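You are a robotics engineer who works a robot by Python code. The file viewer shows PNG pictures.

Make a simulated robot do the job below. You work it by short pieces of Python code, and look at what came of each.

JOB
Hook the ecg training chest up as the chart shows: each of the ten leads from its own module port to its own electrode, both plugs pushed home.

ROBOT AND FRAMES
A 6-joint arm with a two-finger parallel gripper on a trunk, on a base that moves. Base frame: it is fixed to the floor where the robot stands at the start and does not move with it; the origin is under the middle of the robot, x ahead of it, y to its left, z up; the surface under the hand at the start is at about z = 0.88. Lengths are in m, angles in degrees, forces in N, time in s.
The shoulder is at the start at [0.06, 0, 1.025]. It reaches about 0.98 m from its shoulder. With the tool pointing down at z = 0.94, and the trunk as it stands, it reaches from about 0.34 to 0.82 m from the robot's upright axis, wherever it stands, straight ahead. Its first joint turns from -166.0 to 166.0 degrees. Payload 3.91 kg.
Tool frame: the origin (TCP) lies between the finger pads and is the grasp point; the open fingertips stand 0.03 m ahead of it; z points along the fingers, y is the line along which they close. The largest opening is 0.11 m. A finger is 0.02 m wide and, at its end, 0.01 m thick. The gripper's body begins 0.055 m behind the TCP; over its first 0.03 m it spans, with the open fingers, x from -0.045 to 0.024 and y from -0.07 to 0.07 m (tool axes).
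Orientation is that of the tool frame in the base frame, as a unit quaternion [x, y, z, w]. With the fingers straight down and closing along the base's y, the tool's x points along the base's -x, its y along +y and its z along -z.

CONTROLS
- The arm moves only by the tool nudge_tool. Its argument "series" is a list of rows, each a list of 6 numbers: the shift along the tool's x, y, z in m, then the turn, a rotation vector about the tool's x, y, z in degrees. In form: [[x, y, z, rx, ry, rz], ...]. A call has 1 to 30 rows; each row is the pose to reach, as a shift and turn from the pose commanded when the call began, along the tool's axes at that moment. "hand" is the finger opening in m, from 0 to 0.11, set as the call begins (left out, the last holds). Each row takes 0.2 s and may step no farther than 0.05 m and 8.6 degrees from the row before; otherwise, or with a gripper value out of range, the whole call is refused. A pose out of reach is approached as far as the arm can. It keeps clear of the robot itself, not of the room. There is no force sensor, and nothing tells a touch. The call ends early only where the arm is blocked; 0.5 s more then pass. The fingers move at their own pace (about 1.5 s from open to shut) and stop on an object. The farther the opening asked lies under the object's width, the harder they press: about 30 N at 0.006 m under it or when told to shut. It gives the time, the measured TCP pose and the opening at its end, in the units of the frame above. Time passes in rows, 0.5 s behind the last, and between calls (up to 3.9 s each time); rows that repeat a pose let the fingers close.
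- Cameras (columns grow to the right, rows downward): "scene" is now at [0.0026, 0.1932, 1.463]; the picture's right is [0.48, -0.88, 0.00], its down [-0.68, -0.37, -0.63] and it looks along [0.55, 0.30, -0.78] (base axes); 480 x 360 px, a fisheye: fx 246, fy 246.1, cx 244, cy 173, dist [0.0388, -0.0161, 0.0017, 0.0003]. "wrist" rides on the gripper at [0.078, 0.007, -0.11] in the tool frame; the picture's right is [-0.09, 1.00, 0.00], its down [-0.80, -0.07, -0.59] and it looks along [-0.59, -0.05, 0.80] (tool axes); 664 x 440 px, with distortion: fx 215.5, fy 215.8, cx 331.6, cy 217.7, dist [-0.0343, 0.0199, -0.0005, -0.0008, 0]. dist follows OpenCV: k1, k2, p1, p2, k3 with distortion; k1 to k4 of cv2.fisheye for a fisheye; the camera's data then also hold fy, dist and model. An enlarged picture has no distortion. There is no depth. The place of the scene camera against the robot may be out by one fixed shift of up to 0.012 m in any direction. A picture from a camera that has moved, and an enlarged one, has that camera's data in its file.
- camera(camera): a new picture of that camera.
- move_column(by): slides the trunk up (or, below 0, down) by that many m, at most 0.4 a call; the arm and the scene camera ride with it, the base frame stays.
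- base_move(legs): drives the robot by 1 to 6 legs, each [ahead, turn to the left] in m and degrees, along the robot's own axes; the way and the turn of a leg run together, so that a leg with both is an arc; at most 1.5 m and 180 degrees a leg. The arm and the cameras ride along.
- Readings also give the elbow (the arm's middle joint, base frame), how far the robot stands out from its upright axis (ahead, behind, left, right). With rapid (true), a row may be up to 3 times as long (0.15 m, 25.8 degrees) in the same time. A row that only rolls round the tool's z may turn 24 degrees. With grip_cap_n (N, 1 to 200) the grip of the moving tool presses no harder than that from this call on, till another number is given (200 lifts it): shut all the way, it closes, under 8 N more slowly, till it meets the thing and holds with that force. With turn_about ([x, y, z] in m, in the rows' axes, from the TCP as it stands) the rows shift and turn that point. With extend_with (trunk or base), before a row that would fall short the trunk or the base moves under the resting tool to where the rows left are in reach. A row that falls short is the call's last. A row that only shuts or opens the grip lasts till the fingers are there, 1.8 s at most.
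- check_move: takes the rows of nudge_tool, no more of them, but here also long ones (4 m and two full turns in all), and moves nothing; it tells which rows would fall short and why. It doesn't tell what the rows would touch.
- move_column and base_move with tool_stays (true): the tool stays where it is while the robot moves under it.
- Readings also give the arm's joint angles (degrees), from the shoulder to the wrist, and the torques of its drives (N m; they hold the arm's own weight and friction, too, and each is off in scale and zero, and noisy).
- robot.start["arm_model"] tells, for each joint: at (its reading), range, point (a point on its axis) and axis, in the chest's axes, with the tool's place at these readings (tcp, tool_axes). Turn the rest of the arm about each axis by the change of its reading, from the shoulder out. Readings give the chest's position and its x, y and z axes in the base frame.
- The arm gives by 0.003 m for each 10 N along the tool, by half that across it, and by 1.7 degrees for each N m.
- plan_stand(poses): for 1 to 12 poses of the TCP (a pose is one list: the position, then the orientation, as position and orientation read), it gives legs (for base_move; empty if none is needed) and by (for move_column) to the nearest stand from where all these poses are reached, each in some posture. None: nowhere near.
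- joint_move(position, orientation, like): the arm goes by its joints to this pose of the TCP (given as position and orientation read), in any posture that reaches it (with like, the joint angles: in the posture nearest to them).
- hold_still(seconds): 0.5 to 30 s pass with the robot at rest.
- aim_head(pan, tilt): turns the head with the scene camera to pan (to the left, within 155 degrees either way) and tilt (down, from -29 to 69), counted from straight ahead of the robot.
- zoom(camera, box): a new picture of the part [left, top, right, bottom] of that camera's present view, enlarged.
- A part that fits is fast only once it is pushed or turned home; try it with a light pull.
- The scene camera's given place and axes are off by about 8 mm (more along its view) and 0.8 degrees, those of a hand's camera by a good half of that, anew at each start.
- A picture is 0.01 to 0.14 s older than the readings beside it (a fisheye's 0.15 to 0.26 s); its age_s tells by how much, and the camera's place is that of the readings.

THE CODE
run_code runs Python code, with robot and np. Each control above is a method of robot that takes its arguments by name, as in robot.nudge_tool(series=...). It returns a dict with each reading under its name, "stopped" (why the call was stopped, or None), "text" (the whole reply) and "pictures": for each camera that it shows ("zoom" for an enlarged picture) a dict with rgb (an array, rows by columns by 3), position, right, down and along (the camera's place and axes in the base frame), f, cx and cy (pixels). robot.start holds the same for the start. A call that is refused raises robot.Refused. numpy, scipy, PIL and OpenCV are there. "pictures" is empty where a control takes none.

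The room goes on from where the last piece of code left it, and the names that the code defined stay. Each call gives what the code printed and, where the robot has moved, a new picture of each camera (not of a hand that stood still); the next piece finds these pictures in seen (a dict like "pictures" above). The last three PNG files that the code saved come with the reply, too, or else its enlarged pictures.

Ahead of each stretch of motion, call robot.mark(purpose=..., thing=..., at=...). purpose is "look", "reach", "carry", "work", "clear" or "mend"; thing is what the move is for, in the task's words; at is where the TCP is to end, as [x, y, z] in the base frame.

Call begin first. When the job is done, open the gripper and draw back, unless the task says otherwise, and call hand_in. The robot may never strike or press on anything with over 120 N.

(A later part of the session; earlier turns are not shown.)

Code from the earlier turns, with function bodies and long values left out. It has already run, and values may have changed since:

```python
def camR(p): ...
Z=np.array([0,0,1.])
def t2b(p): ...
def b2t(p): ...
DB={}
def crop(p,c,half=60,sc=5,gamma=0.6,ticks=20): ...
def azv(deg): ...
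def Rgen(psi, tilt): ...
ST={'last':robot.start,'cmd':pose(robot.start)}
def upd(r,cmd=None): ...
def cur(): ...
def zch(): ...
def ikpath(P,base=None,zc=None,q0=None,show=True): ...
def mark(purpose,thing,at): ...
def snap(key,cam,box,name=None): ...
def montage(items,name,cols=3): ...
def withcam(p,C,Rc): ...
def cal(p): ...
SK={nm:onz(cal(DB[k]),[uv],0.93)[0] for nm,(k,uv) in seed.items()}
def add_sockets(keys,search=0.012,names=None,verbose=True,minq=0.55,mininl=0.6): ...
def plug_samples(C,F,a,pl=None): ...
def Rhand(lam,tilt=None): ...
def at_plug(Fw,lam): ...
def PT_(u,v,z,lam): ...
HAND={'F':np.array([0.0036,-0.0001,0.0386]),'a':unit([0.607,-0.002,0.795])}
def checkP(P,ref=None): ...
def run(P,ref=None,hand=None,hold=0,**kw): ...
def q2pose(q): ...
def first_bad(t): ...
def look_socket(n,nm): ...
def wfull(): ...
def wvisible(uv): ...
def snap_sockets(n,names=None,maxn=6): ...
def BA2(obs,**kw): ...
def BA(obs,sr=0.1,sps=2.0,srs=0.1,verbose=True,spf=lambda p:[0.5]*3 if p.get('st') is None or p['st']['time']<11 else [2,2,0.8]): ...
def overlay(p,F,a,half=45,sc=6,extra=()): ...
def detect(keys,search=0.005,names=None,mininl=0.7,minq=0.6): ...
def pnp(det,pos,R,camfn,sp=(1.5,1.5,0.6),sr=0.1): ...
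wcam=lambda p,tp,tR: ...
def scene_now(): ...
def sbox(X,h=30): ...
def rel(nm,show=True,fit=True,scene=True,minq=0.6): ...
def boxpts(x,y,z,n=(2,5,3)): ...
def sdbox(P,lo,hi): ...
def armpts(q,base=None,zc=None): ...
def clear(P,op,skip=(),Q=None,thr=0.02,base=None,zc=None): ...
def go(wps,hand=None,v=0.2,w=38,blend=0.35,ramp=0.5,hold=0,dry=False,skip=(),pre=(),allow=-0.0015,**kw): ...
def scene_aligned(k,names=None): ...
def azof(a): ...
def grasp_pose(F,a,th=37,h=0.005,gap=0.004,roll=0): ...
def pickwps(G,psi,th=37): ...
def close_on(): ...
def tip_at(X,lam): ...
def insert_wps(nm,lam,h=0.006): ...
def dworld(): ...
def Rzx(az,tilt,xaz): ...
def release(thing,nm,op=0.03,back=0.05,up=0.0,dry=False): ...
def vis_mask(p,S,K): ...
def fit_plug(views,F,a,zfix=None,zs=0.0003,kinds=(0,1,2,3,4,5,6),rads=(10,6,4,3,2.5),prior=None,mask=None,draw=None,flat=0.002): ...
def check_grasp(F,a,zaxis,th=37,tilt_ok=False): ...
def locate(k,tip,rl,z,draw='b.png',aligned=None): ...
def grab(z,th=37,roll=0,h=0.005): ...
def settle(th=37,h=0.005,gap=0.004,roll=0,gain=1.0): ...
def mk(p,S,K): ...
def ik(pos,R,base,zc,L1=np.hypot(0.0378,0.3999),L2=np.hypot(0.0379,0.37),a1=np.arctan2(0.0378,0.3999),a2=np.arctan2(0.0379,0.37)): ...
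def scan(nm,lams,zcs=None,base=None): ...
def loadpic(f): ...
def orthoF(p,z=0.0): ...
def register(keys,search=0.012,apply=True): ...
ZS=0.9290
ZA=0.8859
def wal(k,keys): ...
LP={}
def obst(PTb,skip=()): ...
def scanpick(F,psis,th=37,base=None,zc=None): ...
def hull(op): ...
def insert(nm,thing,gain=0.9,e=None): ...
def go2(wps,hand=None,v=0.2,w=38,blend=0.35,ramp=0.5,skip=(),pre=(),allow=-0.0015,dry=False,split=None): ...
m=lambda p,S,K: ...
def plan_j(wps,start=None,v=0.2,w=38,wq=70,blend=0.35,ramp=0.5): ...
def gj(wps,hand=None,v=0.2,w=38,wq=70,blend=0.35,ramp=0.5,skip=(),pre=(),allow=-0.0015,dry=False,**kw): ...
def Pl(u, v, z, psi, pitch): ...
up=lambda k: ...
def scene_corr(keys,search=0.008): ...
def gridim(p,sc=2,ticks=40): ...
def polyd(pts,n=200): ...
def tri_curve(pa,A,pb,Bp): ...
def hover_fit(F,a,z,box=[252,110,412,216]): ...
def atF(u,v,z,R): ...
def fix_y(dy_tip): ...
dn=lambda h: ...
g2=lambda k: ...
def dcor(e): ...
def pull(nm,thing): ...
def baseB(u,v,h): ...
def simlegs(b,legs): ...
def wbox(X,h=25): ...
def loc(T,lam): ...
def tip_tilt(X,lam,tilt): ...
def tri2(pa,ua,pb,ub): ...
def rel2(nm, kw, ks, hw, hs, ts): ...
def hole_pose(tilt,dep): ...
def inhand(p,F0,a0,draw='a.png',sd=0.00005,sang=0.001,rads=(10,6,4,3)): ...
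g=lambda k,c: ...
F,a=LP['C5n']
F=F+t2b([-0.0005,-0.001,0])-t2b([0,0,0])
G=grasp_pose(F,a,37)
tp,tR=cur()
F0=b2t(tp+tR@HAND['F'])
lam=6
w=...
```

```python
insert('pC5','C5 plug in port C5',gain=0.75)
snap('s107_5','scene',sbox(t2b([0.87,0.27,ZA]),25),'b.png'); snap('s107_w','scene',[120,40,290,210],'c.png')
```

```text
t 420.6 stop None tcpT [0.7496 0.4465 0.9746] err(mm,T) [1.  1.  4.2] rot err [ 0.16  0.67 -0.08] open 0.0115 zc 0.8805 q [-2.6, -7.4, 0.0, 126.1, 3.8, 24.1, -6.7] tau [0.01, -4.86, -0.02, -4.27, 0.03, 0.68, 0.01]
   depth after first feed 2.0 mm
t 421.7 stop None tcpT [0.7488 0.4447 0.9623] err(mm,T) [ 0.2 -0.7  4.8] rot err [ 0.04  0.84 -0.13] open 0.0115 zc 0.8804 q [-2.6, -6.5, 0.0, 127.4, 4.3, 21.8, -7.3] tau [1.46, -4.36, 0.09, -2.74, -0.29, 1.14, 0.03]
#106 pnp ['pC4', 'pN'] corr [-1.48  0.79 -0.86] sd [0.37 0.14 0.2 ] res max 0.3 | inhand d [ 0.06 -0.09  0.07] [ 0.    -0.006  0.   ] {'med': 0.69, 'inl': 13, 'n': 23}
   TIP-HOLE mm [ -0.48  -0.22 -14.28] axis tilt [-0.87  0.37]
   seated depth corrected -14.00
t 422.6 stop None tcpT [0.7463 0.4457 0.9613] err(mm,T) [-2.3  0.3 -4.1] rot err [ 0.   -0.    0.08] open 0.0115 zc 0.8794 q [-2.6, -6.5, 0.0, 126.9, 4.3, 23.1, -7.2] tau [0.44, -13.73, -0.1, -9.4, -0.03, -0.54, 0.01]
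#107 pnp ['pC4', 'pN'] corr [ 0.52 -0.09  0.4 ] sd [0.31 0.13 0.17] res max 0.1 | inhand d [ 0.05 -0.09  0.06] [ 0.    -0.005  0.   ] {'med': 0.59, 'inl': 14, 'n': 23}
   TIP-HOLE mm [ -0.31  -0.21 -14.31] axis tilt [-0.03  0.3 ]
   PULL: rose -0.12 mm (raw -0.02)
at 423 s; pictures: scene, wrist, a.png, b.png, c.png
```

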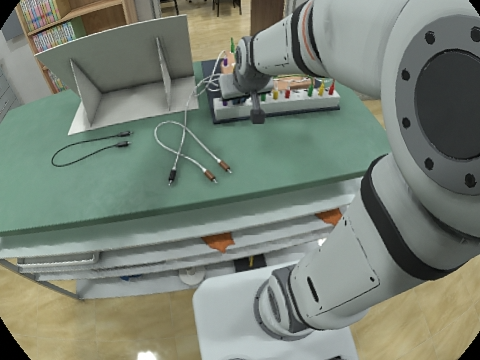

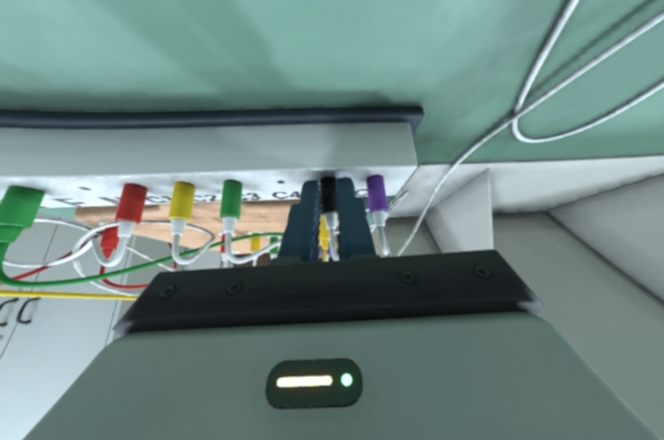

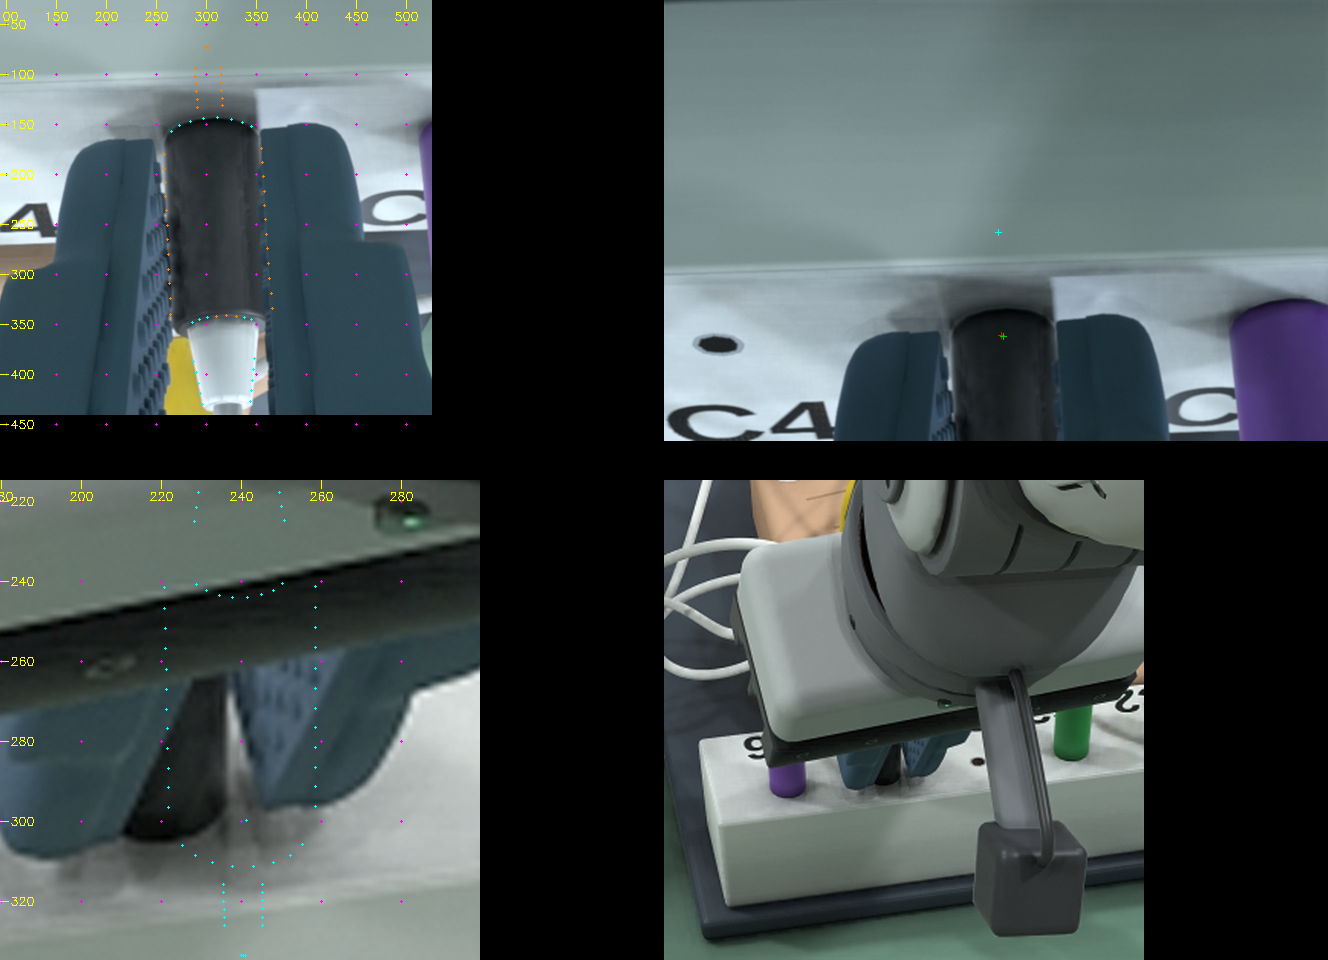

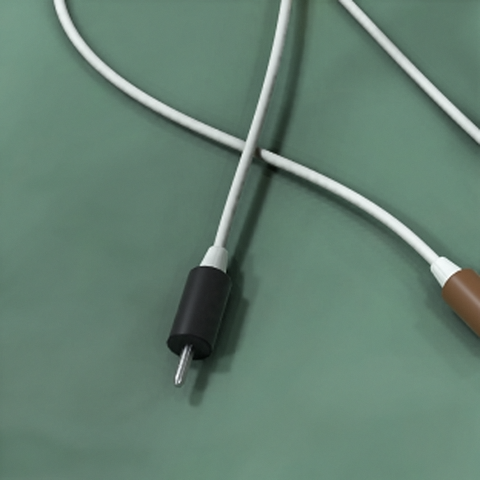

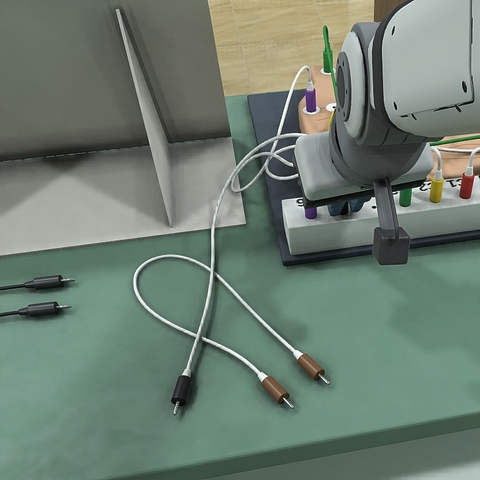

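```python
ST['neutral']=(ST['neutral'][0]-Z*0.001,ST['neutral'][1])
release('C5 plug in port C5','pC5',op=0.018,back=0.06)
snap('s108_5','scene',sbox(t2b([0.87,0.27,ZA]),25)); snap('s108_m','scene',sbox(t2b([0.727,0.46,ZS]),16))
try: SC=scene_corr(['s108_m'],search=0.012)
except Exception as ex: print('keep old',ex)
F5,a5=locate('s108_5',(178,387),(218,247),ZA,aligned=SC('s108_5'),draw='b.png'); az=azof(a5)
scanpick(F5,[az,az+5]); scanpick(F5,[az],th=40); scan('eC5',[55,65,75,85])
snap('s108_w','scene',[120,30,300,210],'a.png')
```

```text
rows 7 ok True Dmax 0.417 end [ -2. -14. 126.   4.  32.  -7.] min [ -2. -14. 126.   4.  23.  -8.] max [ -2.  -7. 127.   5.  32.  -7.] step 3.2
   near: finger-module 4.8@0; finger-pC6 6.1@0
t 424.4 stop None tcpT [0.7863 0.4492 1.01  ] err(mm,T) [ 2.   0.6 -0.7] rot err [ 0.07 -0.05 -0.08] open 0.0178 zc 0.8799 q [-2.2, -14.6, 0.0, 126.3, 3.5, 31.8, -6.6] tau [0.57, -5.63, 0.06, -8.83, 0.08, -0.6, -0.01]
['pC4'] [ 0.19  6.93 -1.25  0.02 -0.01 -0.03] res 0.2
plug at [0.9115 0.259  0.8859] az -15.0 {'med': 0.25, 'inl': 60, 'n': 65}
psi -14.955993030464596 D 0.526 [[-19.0, 23.0, 106.0, 26.0, 98.0, 26.0]]   near: finger-table 1.2@0; block-table 19.4@0
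psi -9.955993030464596 D 0.534 [[-20.0, 24.0, 104.0, 24.0, 100.0, 23.0]]   near: finger-table 1.2@0; block-table 19.4@0
psi -14.955993030464596 D 0.523 [[-19.0, 22.0, 106.0, 25.0, 96.0, 26.0]]   near: finger-table 1.2@0; block-table 24.4@0
zc 0.88 lam 55 D 0.664 [[11.0, 33.0, 73.0, 38.0, 63.0, -81.0]]   near: finger-chest 4.0@0; finger-eC3 10.8@0; finger-eC6 13.6@0; body-eC3 21.5@0; body-eC2 24.1@0; cam-eC1 25.5@0
zc 0.88 lam 65 D 0.686 [[12.0, 37.0, 66.0, 38.0, 71.0, -88.0]]   near: finger-chest 4.0@0; finger-eC3 9.8@0; finger-eC6 16.2@0; body-eC3 21.6@0; body-eC2 22.1@0; cam-eC1 25.7@0; finger-eC2 32.9@0
zc 0.88 lam 75 D 0.709 [[12.0, 42.0, 58.0, 37.0, 80.0, -94.0]]   near: finger-chest 4.0@0; finger-eC3 7.8@0; finger-eC6 18.1@0; body-eC2 20.3@0; body-eC3 22.3@0; cam-eC1 27.1@0; finger-eC2 31.1@0
zc 0.88 lam 85 D 0.733 [[12.0, 47.0, 49.0, 36.0, 89.0, -100.0]]   near: finger-chest 4.0@0; finger-eC3 4.9@0; finger-eC6 19.4@0; body-eC2 19.8@0; body-eC3 24.1@0; finger-eC2 33.2@0
at 424 s; pictures: scene, wrist, b.png, a.png
```

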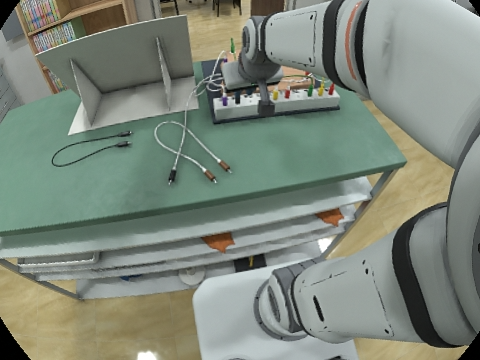

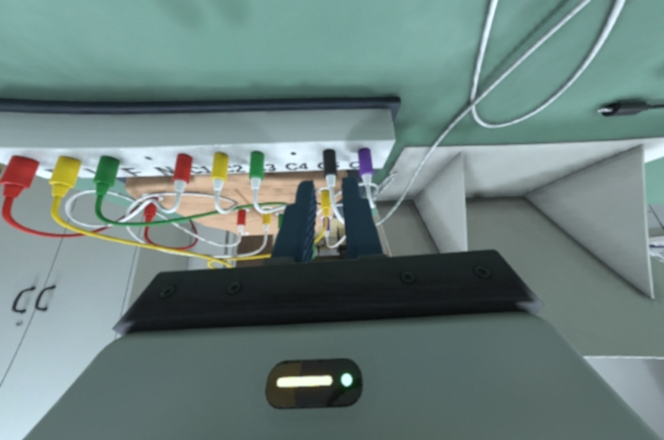

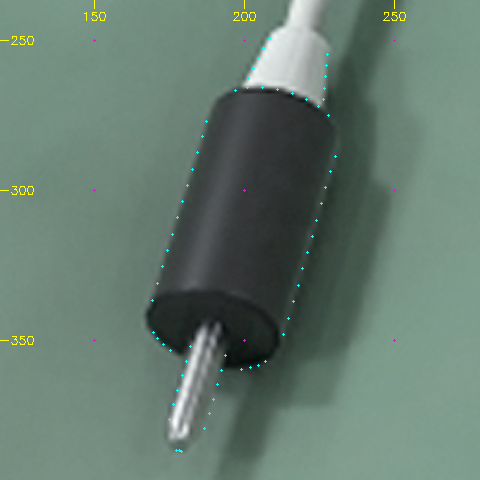

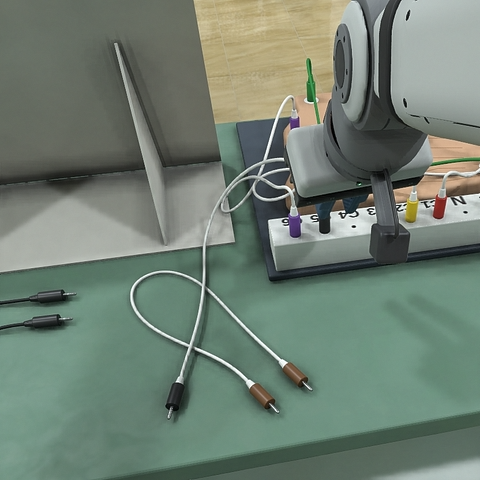

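```python
Fq=F5+t2b([0.0015,-0.001,0])-t2b([0,0,0]); G=grasp_pose(Fq,a5,37)
w=[(t2b([0.83,0.40,1.04]),Rgen(0,-12)),(t2b([0.865,0.31,1.0]),Rgen(-12,32)),(G[0]+Z*0.04,G[1]),(G[0]+Z*0.0006,G[1])]
P=plan_j(w); W_=clear(P,0.028,(),ikpath(P,show=False)[1],thr=0.05)
mark('reach','C5 lead, second plug',G[0]); gj(w,hand=0.028)
check_grasp(F5,a5,ZA,37)
```

```text
near: finger-table 1.8@15; block-table 20.1@15; wrist-chart 38.0@11; body-table 38.8@15; finger-pC5 39.8@0; finger-pC6 41.0@0; arm-chart 41.5@12
rows 16 ok True Dmax 0.546 end [-19.  23. 106.  26.  98.  26.] min [-19. -14. 102.  -3.  34.  -5.] max [ -3.  23. 125.  27. 102.  28.] step 9.7
   near: finger-table 1.8@15
t 427.9 stop None tcpT [0.8814 0.2665 0.9055] err(mm,T) [-0.1  0.1 -0.9] rot err [ 0.14 -0.41  0.22] open 0.0275 zc 0.88 q [-18.9, 23.4, 0.0, 105.6, 26.3, 98.4, 25.8] tau [-0.25, -16.83, 0.07, -5.97, 0.36, 0.08, -0.05]
#108 plug [0.9136 0.258  0.886 ] az -15.2 {'med': 0.49, 'inl': 38, 'n': 53} z by size 0.8861
   offset from nominal grasp mm: along 0.5 down -0.2 side 0.2; yaw 0.5 corner above surface 1.1
at 428 s; pictures: scene, wrist, a.png
```

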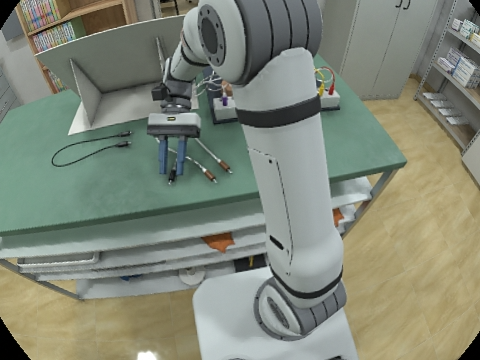

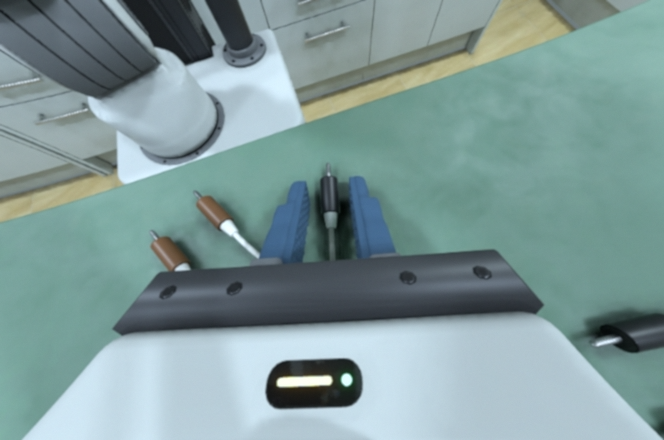

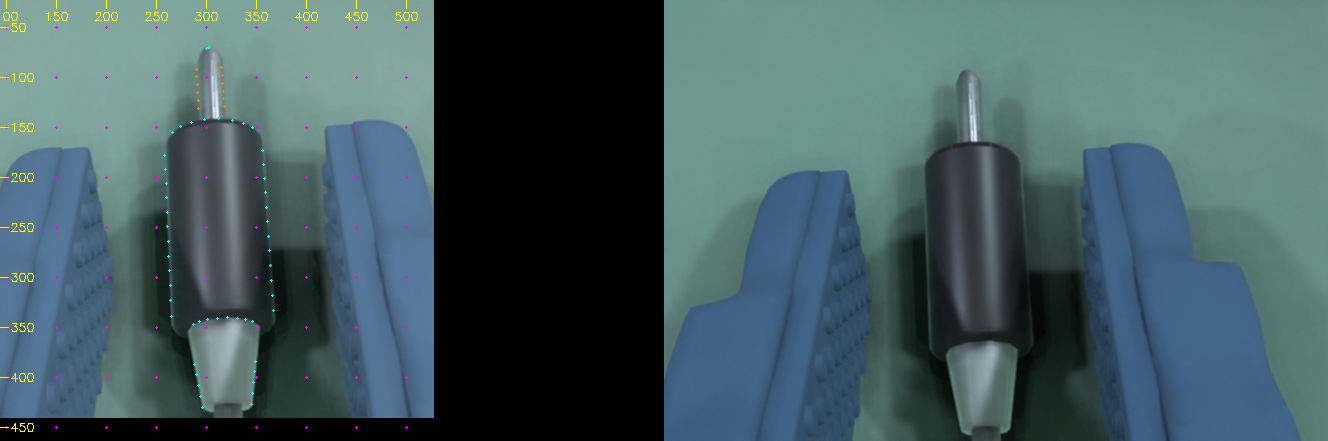

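```python
grab(ZA,37)
tp,tR=cur(); F0=b2t(tp+tR@HAND['F']); lam=105; e=SK['eC5']
w0=[Pl(F0[0],F0[1],F0[2]+0.05,-15,2),Pl(0.86,0.36,0.985,5,35)]
w1=[Pl(0.72,0.48,1.25,35,70),Pl(0.57,0.53,1.20,75,88),Pl(0.495,0.52,1.08,100,90),tip_at(t2b([0.492,0.512,ZS+0.04]),lam),tip_at(t2b([0.495,0.503,ZS+0.016]),lam),tip_at(e+azv(120)*0.006+Z*0.011,lam),tip_at(e+Z*0.007,lam)]
mark('carry','C5 plug to electrode C5',w1[-1][0])
P=plan_j(w0); W_=clear(P,0.012,(),ikpath(P,show=False)[1],thr=0.05)
gj(w0)
r=upd(robot.move_column(by=0.265)); print(r['stopped'],r['chest position'],b2t(r['position']),r['time'])
gj(w1,dry=True); P=plan_j(w1); clear(P,0.012,(),ikpath(P,show=False)[1],thr=0.06); top=SK['pC5']+Z*0.037
print([round(float(np.linalg.norm(p+R@(HAND['F']-HAND['a']*0.037)-top)),2) for p,R in P])
snap('s110','scene',[160,60,340,220],'b.png')
```

```text
t 428.7 stop None tcpT [0.881  0.2662 0.9055] err(mm,T) [-0.4 -0.2 -0.9] rot err [ 0.02 -0.47  0.17] open 0.0114 zc 0.8799 q [-18.8, 23.4, 0.0, 105.6, 26.4, 98.4, 25.7] tau [0.74, -18.9, 0.03, -5.83, 0.23, 0.75, 0.01]
in hand [ 0.0044 -0.0001  0.0386] [0.5976 0.0011 0.8018] {'med': 0.52, 'inl': 33, 'n': 36} along 0.9 down -0.2 finger low corner above face 4.9
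   near: finger-table 9.4@0; block-table 28.0@0; wrist-chart 30.9@3; arm-chart 39.1@3; body-table 46.7@0
rows 9 ok True Dmax 0.551 end [-16.   5. 101.   3.  93.  10.] min [-19.   5. 100.   3.  93.  10.] max [-16.  22. 105.  26. 102.  28.] step 4.8
   near: finger-table 9.4@0
t 431.0 stop None tcpT [0.8445 0.3589 1.0192] err(mm,T) [ 0.8  0.5 -1.1] rot err [0.17 0.06 0.19] open 0.0114 zc 0.8799 q [-15.9, 4.6, 0.0, 100.8, 3.1, 92.7, 10.2] tau [0.26, -13.43, 0.18, -7.43, 0.16, 0.26, 0.0]
None [1.0061, 0.8931, 1.1447] [0.8441 0.3592 1.2829] 434.7
rows 22 ok True Dmax 0.767 end [  11.   68.   46.   33.   85. -124.] min [ -15.    2.   27.    1.   64. -124.] max [ 17.  74. 102.  35.  99.   8.] step 12.1
   near: finger-eC6 17.5@21; finger-eC3 18.5@21
   near: finger-eC6 17.5@21; finger-eC3 18.3@21; finger-chest 25.3@21; body-eC2 44.7@21; body-eC1 45.9@21; body-eC3 48.3@21; finger-eC2 51.1@21; body-eF 56.2@21
[0.33, 0.32, 0.32, 0.32, 0.31, 0.31, 0.31, 0.31, 0.31, 0.31, 0.31, 0.32, 0.32, 0.31, 0.3, 0.29, 0.28, 0.26, 0.25, 0.24, 0.22, 0.22]
at 435 s; pictures: scene, wrist, a.png, c.png, b.png
```

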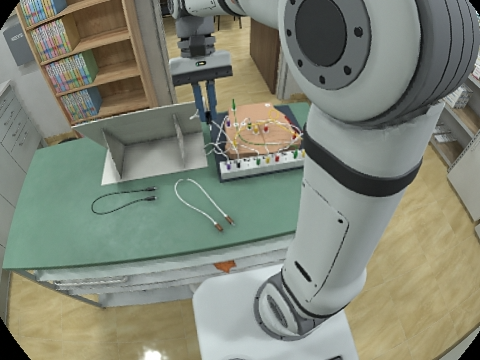

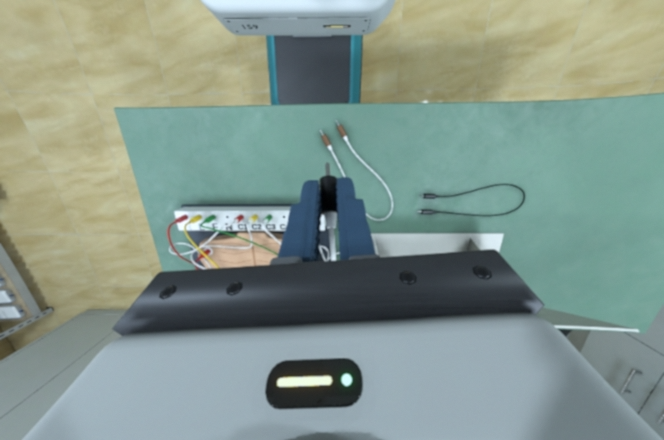

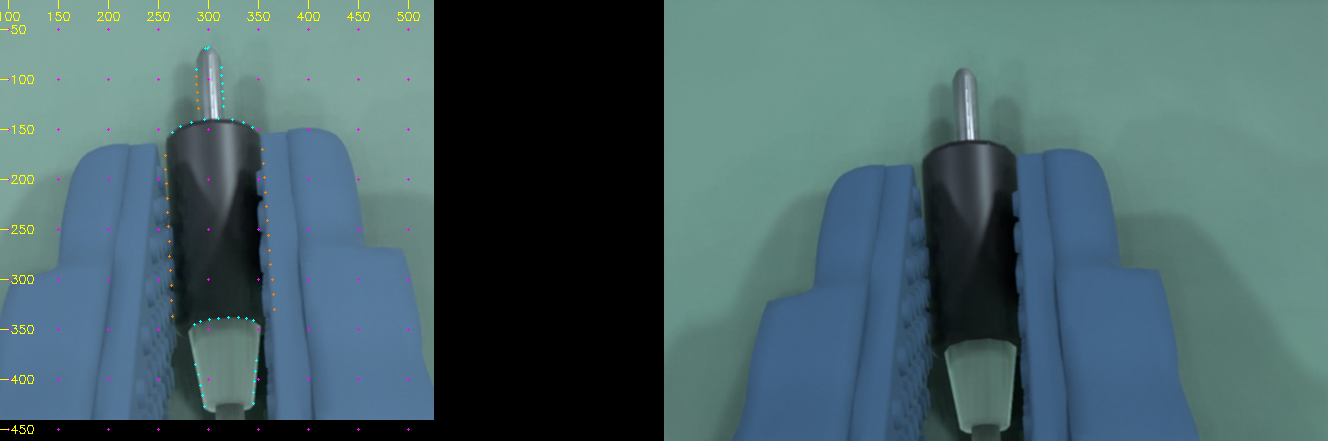

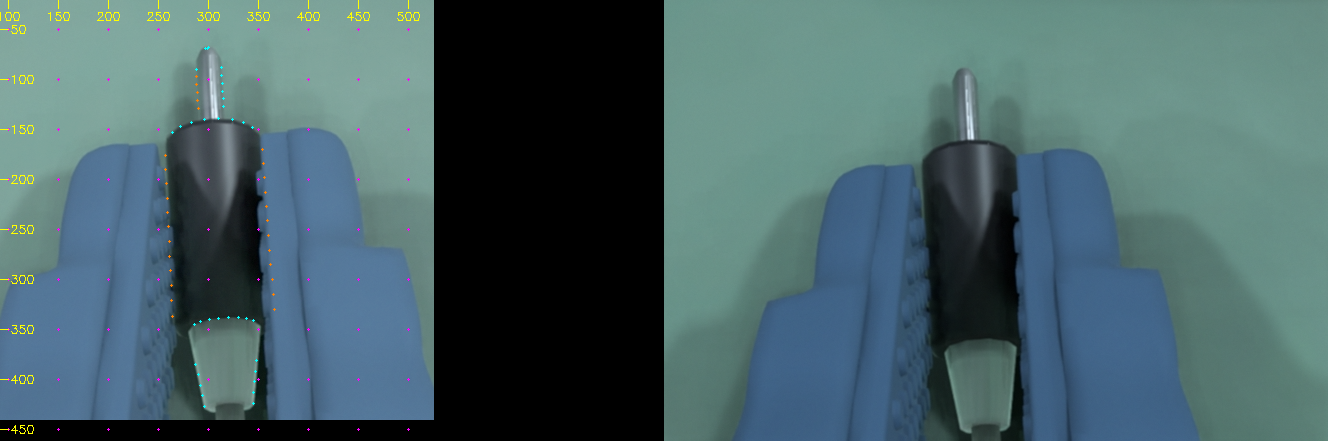

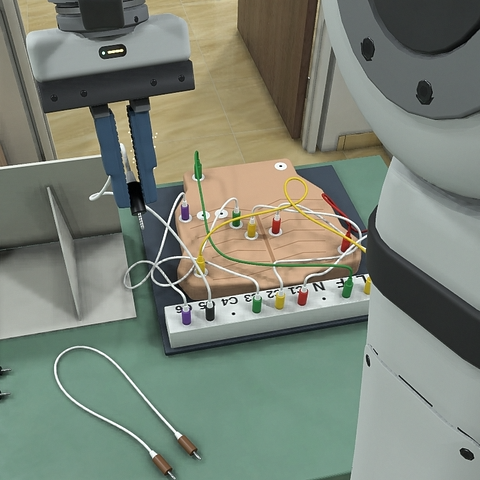

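```python
A_,B_=SC('s101') if False else None,None
def sal(k):
    s=cal(DB[k]); return withcam(s,s['position']+t2b([0.0,0.007,-0.0013])-t2b([0,0,0]),camR(s))
for n_,ua,ub in [('coil top',(258,141),(296,179)),('cross',(255,171),(294,205))]:
    X,gap=tri2(sal('s101'),ua,sal('s110'),ub); print(n_,b2t(X)[:2],X[2]-ZS,gap)
print(tri_curve(sal('s110'),[(203,240),(212,228),(230,220),(255,213),(280,207)],sal('s101'),[(128,240),(130,210),(140,192),(165,180),(200,174),(235,173),(255,171)]).round(3))
lam=98
w1=[Pl(0.72,0.48,1.25,30,70),Pl(0.58,0.525,1.19,62,88),Pl(0.505,0.52,1.07,85,90),tip_at(t2b([0.494,0.511,ZS+0.04]),94),tip_at(t2b([0.497,0.502,ZS+0.016]),lam),tip_at(e+azv(120)*0.006+Z*0.011,lam),tip_at(e+Z*0.007,lam)]
gj(w1,dry=True); scan('eC5',[lam])
```

```text
coil top [0.5633 0.6065] 0.09377603460857986 0.0015882124935631431
cross [0.6073 0.5913] 0.0831530890964649 0.002595418492748769
[[0.646 0.45  0.076 0.   ]
 [0.639 0.464 0.09  0.   ]
 [0.635 0.491 0.096 0.   ]
 [0.625 0.529 0.094 0.   ]
 [0.609 0.571 0.084 0.   ]]
rows 20 ok True Dmax 0.742 end [  11.   64.   53.   35.   79. -122.] min [ -15.    2.   44.    1.   60. -122.] max [ 17.  68. 102.  38.  91.   8.] step 12.4
   near: finger-eC3 17.4@19; finger-eC6 18.2@19
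zc 1.14 lam 98 D 0.723 [[11.0, 66.0, 53.0, 35.0, 78.0, -123.0]]   near: finger-chest 4.4@0; finger-eC3 7.6@0; finger-eC6 18.3@0; body-eC2 21.4@0; body-eC3 28.6@0; body-eC1 30.1@0
at 435 s; pictures: scene, wrist
```

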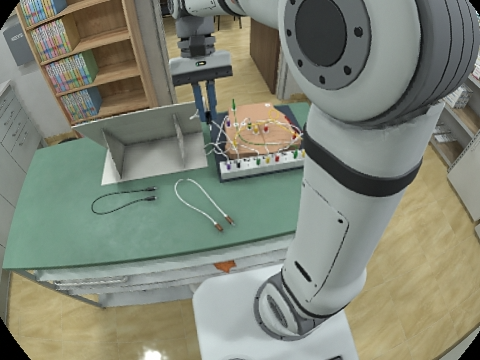

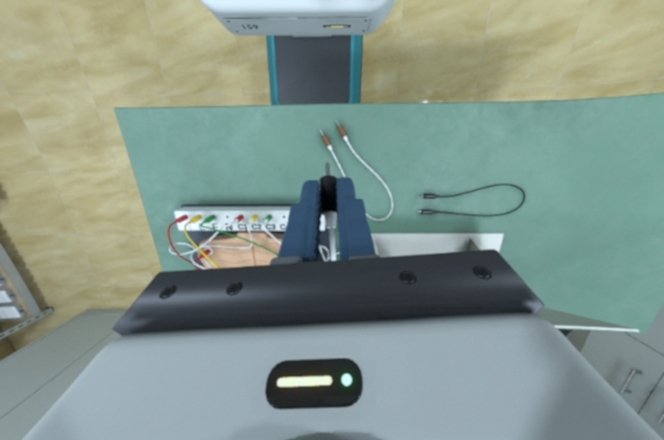

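```python
gj(w1[:3]+[w1[3]],v=0.18) if False else None
P=plan_j(w1[:4],v=0.18,ramp=0.5)
P2=plan_j(w1[4:],start=w1[3],v=0.06,ramp=0.2)
Pall=P[:-1]+[P[-1]]+P2; ok,Q=ikpath(Pall); clear(Pall,0.012,(),Q); print(checkP(Pall))
if ok and checkP(Pall)[0]:
    run(Pall); rel('eC5',minq=0.4); snap('s111','scene',[190,80,320,200],'b.png')
```

```text
rows 26 ok True Dmax 0.742 end [  11.   64.   53.   35.   79. -122.] min [ -15.    2.   44.    1.   60. -122.] max [ 17.  67. 102.  38.  92.   9.] step 11.8
   near: finger-eC3 17.2@25; finger-eC6 18.2@25
(True, 'every row is in reach')
t 440.4 stop None tcpT [0.5078 0.4954 0.9829] err(mm,T) [-1.4  1.1 -0.1] rot err [ 0.16 -0.2  -0.11] open 0.0114 zc 1.1446 q [11.4, 64.4, 0.0, 52.6, 34.8, 79.3, -121.3] tau [0.99, -31.62, -0.07, -7.81, 0.67, 0.4, -0.07]
#110 pnp ['eC4', 'eC5'] corr [0.22 0.45 0.23] sd [0.26 0.46 0.4 ] res max 0.4 | inhand d [-0.04  0.06 -0.06] [ 0.     0.002 -0.   ] {'med': 0.49, 'inl': 23, 'n': 30}
   TIP-HOLE mm [-0.98  1.68  7.2 ] axis tilt [0.31 0.16]
at 440 s; pictures: scene, wrist, a.png, b.png
```

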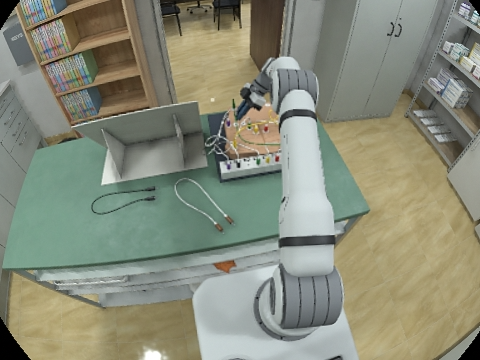

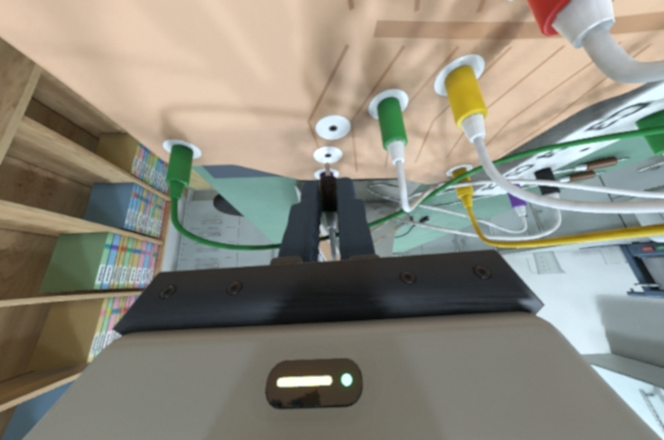

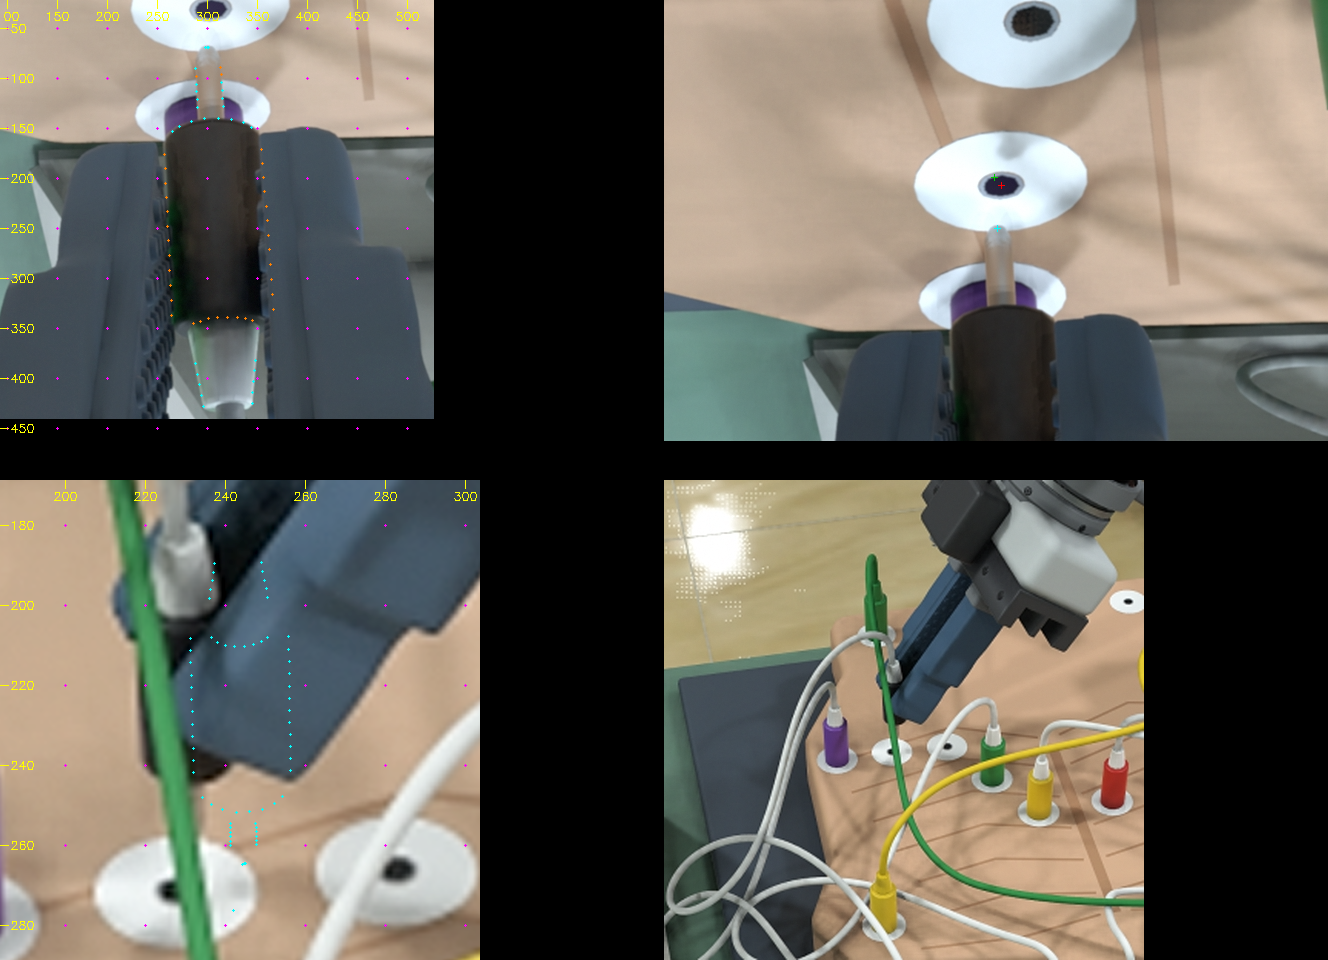

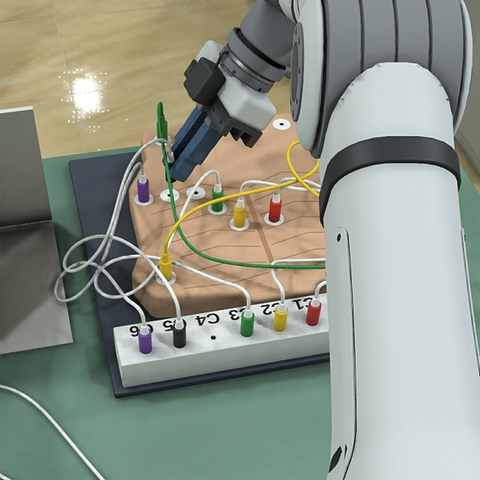

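```python
insert('eC5','C5 plug in electrode C5',gain=0.6)
```

```text
t 442.0 stop None tcpT [0.51   0.4925 0.971 ] err(mm,T) [ 0.2 -0.8  2.2] rot err [ 0.01  0.   -0.08] open 0.0114 zc 1.1447 q [11.4, 65.1, 0.0, 53.4, 35.2, 78.0, -122.2] tau [0.41, -28.04, 0.05, -6.11, 0.17, 0.46, -0.04]
   depth after first feed 4.7 mm
t 443.2 stop None tcpT [0.5103 0.4939 0.9613] err(mm,T) [0.5 0.6 5.4] rot err [-0.39  0.15 -0.04] open 0.0114 zc 1.1434 q [11.5, 66.0, 0.0, 53.1, 35.6, 77.6, -122.8] tau [0.82, -22.87, 0.03, -4.35, -0.8, -0.2, -0.01]
#111 pnp ['eC4'] corr [-0.89 -0.12  0.01] sd [0.39 0.72 0.51] res max 0.0 | inhand d [-0.14  0.02 -0.2 ] [ 0.     0.001 -0.   ] {'med': 0.44, 'inl': 21, 'n': 24}
   TIP-HOLE mm [  0.12  -0.84 -14.3 ] axis tilt [-0.1  -0.38]
   seated depth corrected -13.81
t 444.1 stop None tcpT [0.51   0.4936 0.9615] err(mm,T) [ 0.2  0.3 -2.3] rot err [ 0.15 -0.35 -0.06] open 0.0114 zc 1.1439 q [11.3, 65.8, 0.0, 53.2, 35.0, 77.7, -122.2] tau [-0.05, -34.26, -0.01, -8.76, 1.05, 0.61, 0.03]
#112 pnp ['eC4'] corr [-0.9  -0.17  0.02] sd [0.38 0.7  0.51] res max 0.0 | inhand d [-0.08  0.07 -0.12] [ 0.     0.002 -0.   ] {'med': 0.51, 'inl': 21, 'n': 25}
   TIP-HOLE mm [  0.25  -0.74 -14.35] axis tilt [0.48 0.16]
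   PULL: rose -0.10 mm (raw -0.05)
at 444 s; pictures: scene, wrist, a.png
```

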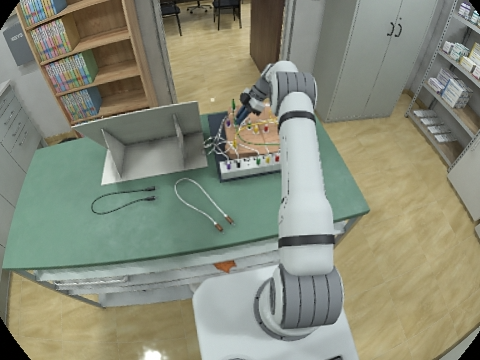

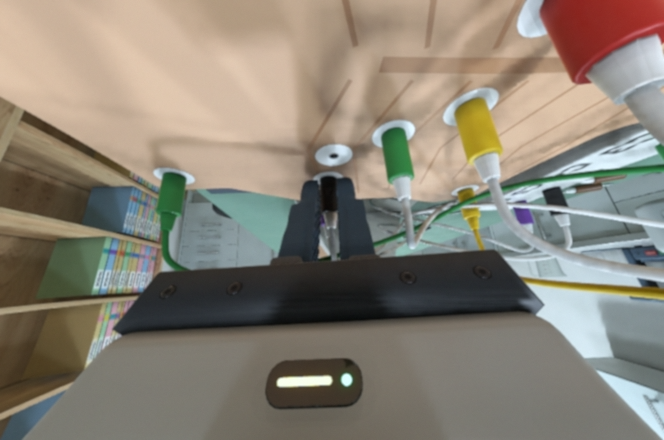

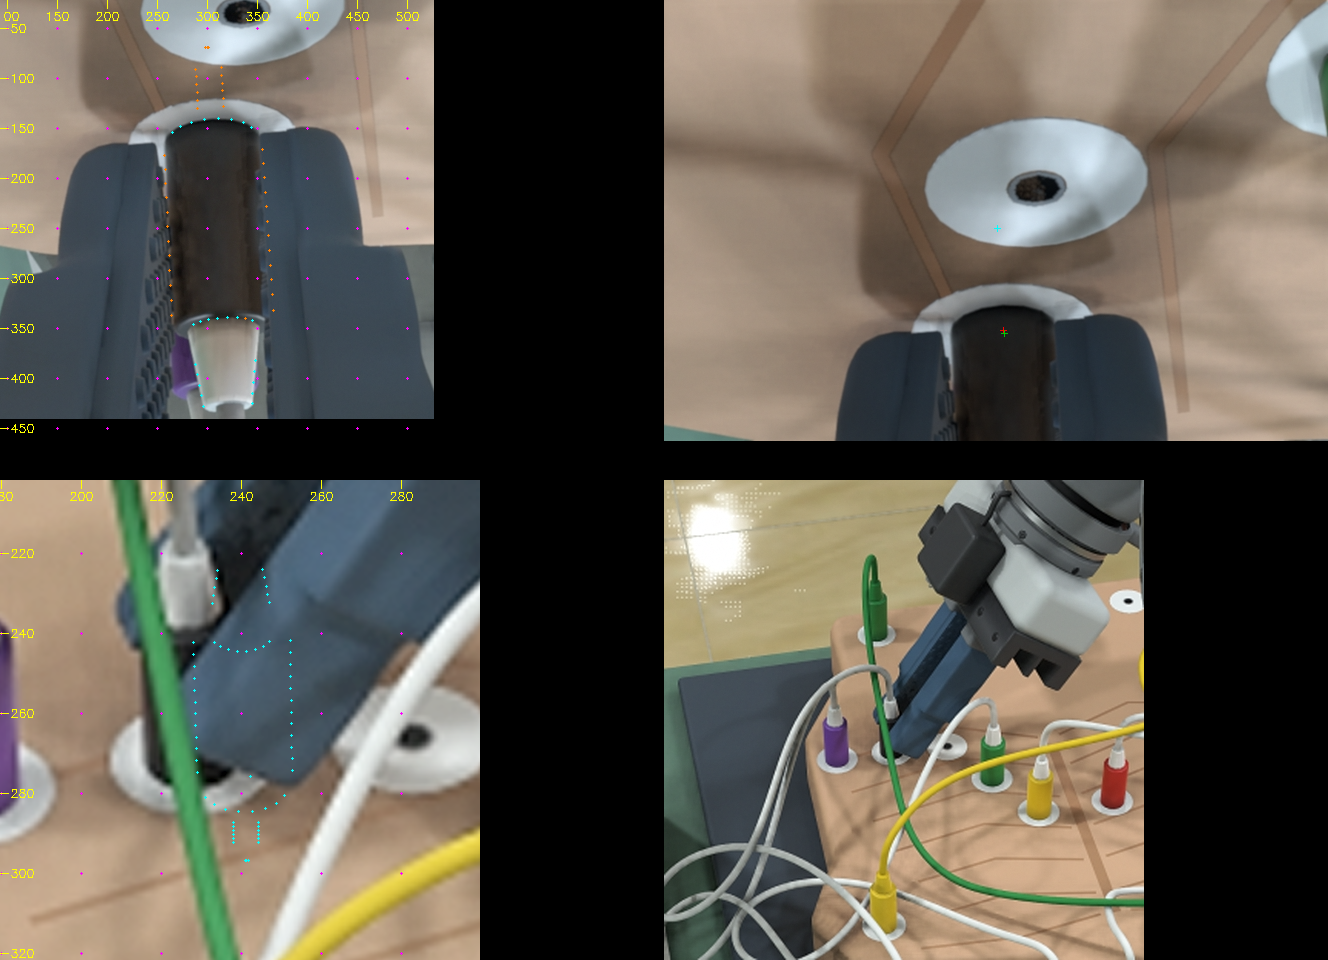

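```python
snap('s112_4','scene',sbox(t2b([0.90,0.36,ZA]),20)); snap('s112_m','scene',sbox(t2b([0.727,0.46,ZS]),16)); SC=scene_corr(['s112_m'],search=0.012)
s=SC('s112_4')
for k in ['C4n','C4f']:
    F,a,info=fit_plug([s],*LP[k],zfix=ZA,zs=0.0001,draw=None); print(k,b2t(F),'az %.1f'%azof(a),info,(b2t(F-LP[k][0])*1000).round(1)); LP[k]=(F,a)
release('C5 plug in electrode C5','eC5',op=0.018,back=0.06)
F,a=LP['C4n']; G=grasp_pose(F+t2b([0.0005,-0.001,0])-t2b([0,0,0]),a,37)
hv=(G[0]+Z*(0.265+0.05),G[1])
w=[(t2b([0.53,0.53,1.12]),Rgen(90,-35)),(t2b([0.70,0.47,1.22]),Rgen(60,5)),hv]
P=plan_j(w); clear(P,0.028,(),ikpath(P)[1],thr=0.06); print(checkP(P))
```

```text
['pC4'] [ 0.67  7.02 -1.13  0.04 -0.01 -0.03] res 0.2
C4n [0.9069 0.3869 0.8859] az 29.3 {'med': 0.24, 'inl': 56, 'n': 65} [-2.  -0.8 -0. ]
C4f [0.9269 0.3511 0.8859] az 29.3 {'med': 0.24, 'inl': 57, 'n': 65} [-1.4 -1.8 -0. ]
rows 7 ok True Dmax 0.736 end [  14.   65.   47.   34.   85. -121.] min [  11.   65.   47.   34.   78. -123.] max [  14.   66.   53.   35.   85. -121.] step 2.6
   near: finger-chest 4.2@0; finger-eC3 5.8@0; finger-eC6 17.5@0
t 445.9 stop None tcpT [0.5051 0.5291 1.0105] err(mm,T) [0.2 0.3 0.5] rot err [ 0.19 -0.41  0.06] open 0.0185 zc 1.144 q [14.0, 64.7, 0.0, 47.5, 33.5, 84.6, -120.4] tau [1.03, -32.48, -0.03, -7.64, 0.66, 0.42, -0.08]
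rows 19 ok True Dmax 0.733 end [-21.  19. 104.  -7. 110.  -7.] min [ -21.   16.   49.  -12.   68. -120.] max [ 14.  64. 104.  34. 110.  -7.] step 9.9
   near: finger-eC3 20.5@0; finger-eC5 40.5@0; finger-eC2 42.7@0
(True, 'every row is in reach')
at 446 s; pictures: scene, wrist, 1271_zoom.png, 1273_zoom.png
```

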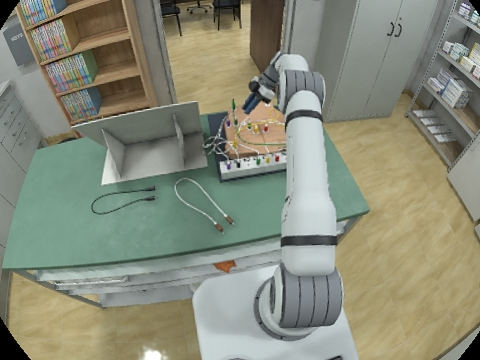

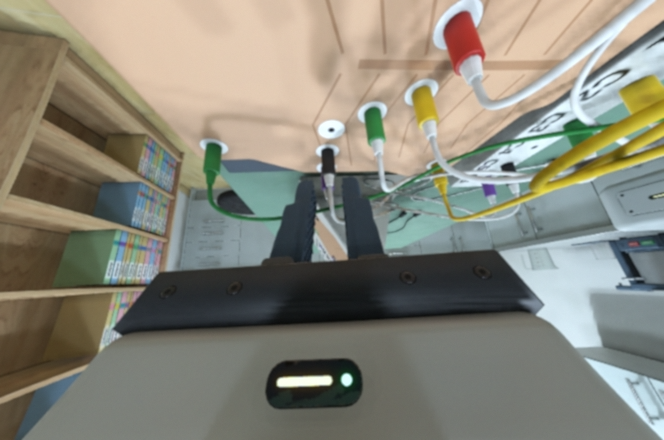

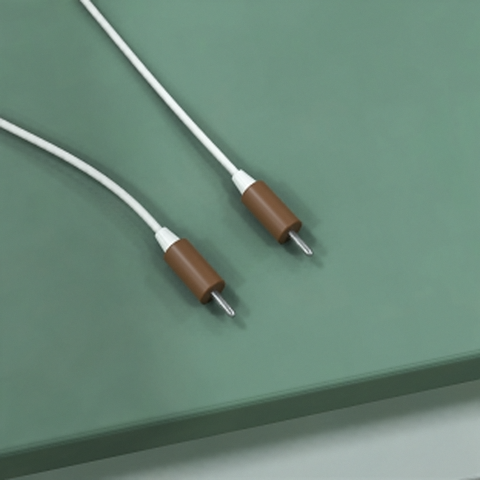

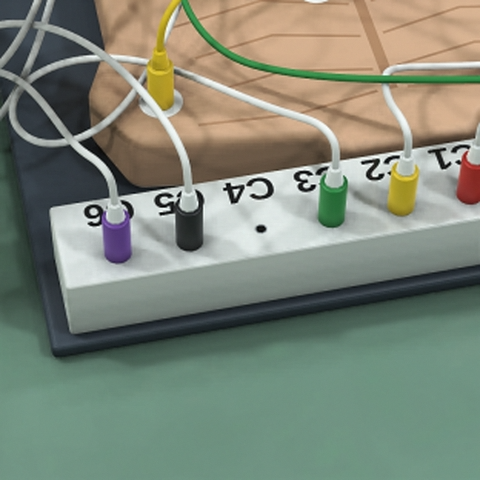

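```python
w=[(t2b([0.52,0.53,1.10]),Rgen(92,-33)),(t2b([0.60,0.50,1.19]),Rgen(75,-15)),(t2b([0.74,0.45,1.23]),Rgen(52,15)),hv]
mark('reach','C4 lead (brown), first plug',G[0]); gj(w,hand=0.028)
r=upd(robot.move_column(by=0.88-zch())); print(r['stopped'],r['chest position'],b2t(r['position']),r['time'])
F1,a1=hover_fit(F,a,ZA+0.0005,box=[252,130,412,236])
```

```text
rows 19 ok True Dmax 0.733 end [-21.  19. 104.  -7. 110.  -7.] min [ -21.   15.   48.  -13.   69. -120.] max [ 14.  64. 104.  34. 110.  -7.] step 9.5
   near: nothing
t 450.2 stop None tcpT [0.8805 0.3705 1.2207] err(mm,T) [ 1.6  0.6 -0.1] rot err [ 0.22 -0.2   0.28] open 0.0281 zc 1.1443 q [-21.6, 18.7, 0.0, 103.7, -7.0, 110.4, -7.3] tau [1.02, -17.82, 0.01, -6.89, 0.04, 0.86, -0.09]
None [1.006, 0.8925, 0.8805] [0.8809 0.3695 0.9593] 453.9
hover fit [0.9096 0.3865 0.8864] az 29.5 {'med': 0.23, 'inl': 41, 'n': 43} moved mm [ 2.7 -0.4  0.5]
at 454 s; pictures: scene, wrist, a.png
```

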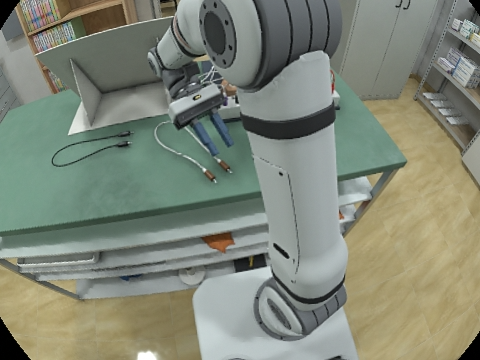

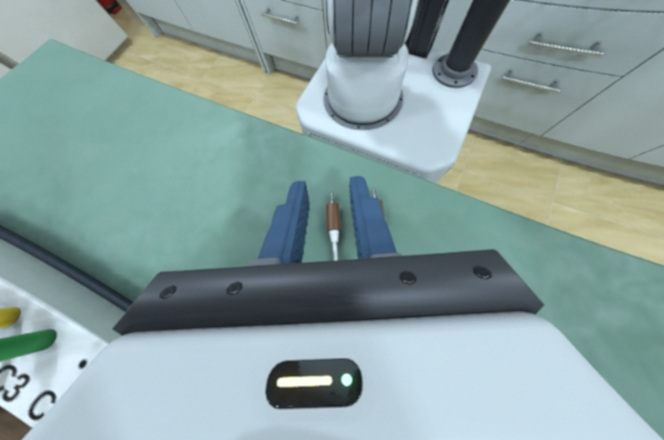

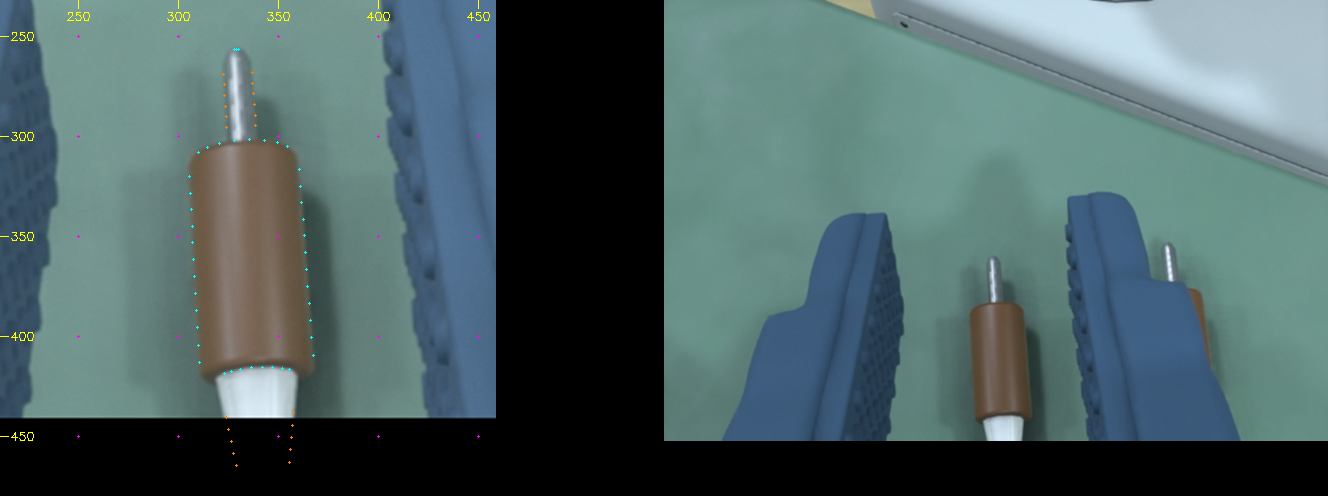

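```python
Fq=F1.copy(); Fq[2]=ZA; G=grasp_pose(Fq-a1*0.0003,a1,37)
gj([(G[0]+Z*0.0006,G[1])],v=0.1,ramp=0.35)
check_grasp(F1,a1,ZA,37)
```

```text
rows 5 ok True Dmax 0.534 end [-22.  22. 107.  -7. 103.  -7.] min [-22.  19. 104.  -7. 103.  -7.] max [-22.  22. 107.  -7. 110.  -7.] step 2.3
   near: finger-table 1.8@4
t 455.2 stop None tcpT [0.8808 0.3704 0.9059] err(mm,T) [-0.1  0.1 -0.5] rot err [ 0.36  0.01 -0.44] open 0.0286 zc 0.8806 q [-21.4, 22.3, 0.0, 107.3, -6.6, 103.1, -6.0] tau [0.51, -16.53, 0.04, -5.85, 0.13, 0.24, -0.06]
#114 plug [0.9077 0.3859 0.8864] az 29.4 {'med': 0.47, 'inl': 40, 'n': 51} z by size 0.8868
   offset from nominal grasp mm: along -1.7 down -0.2 side -0.3; yaw -0.3 corner above surface 1.1
at 455 s; pictures: scene, wrist, a.png
```

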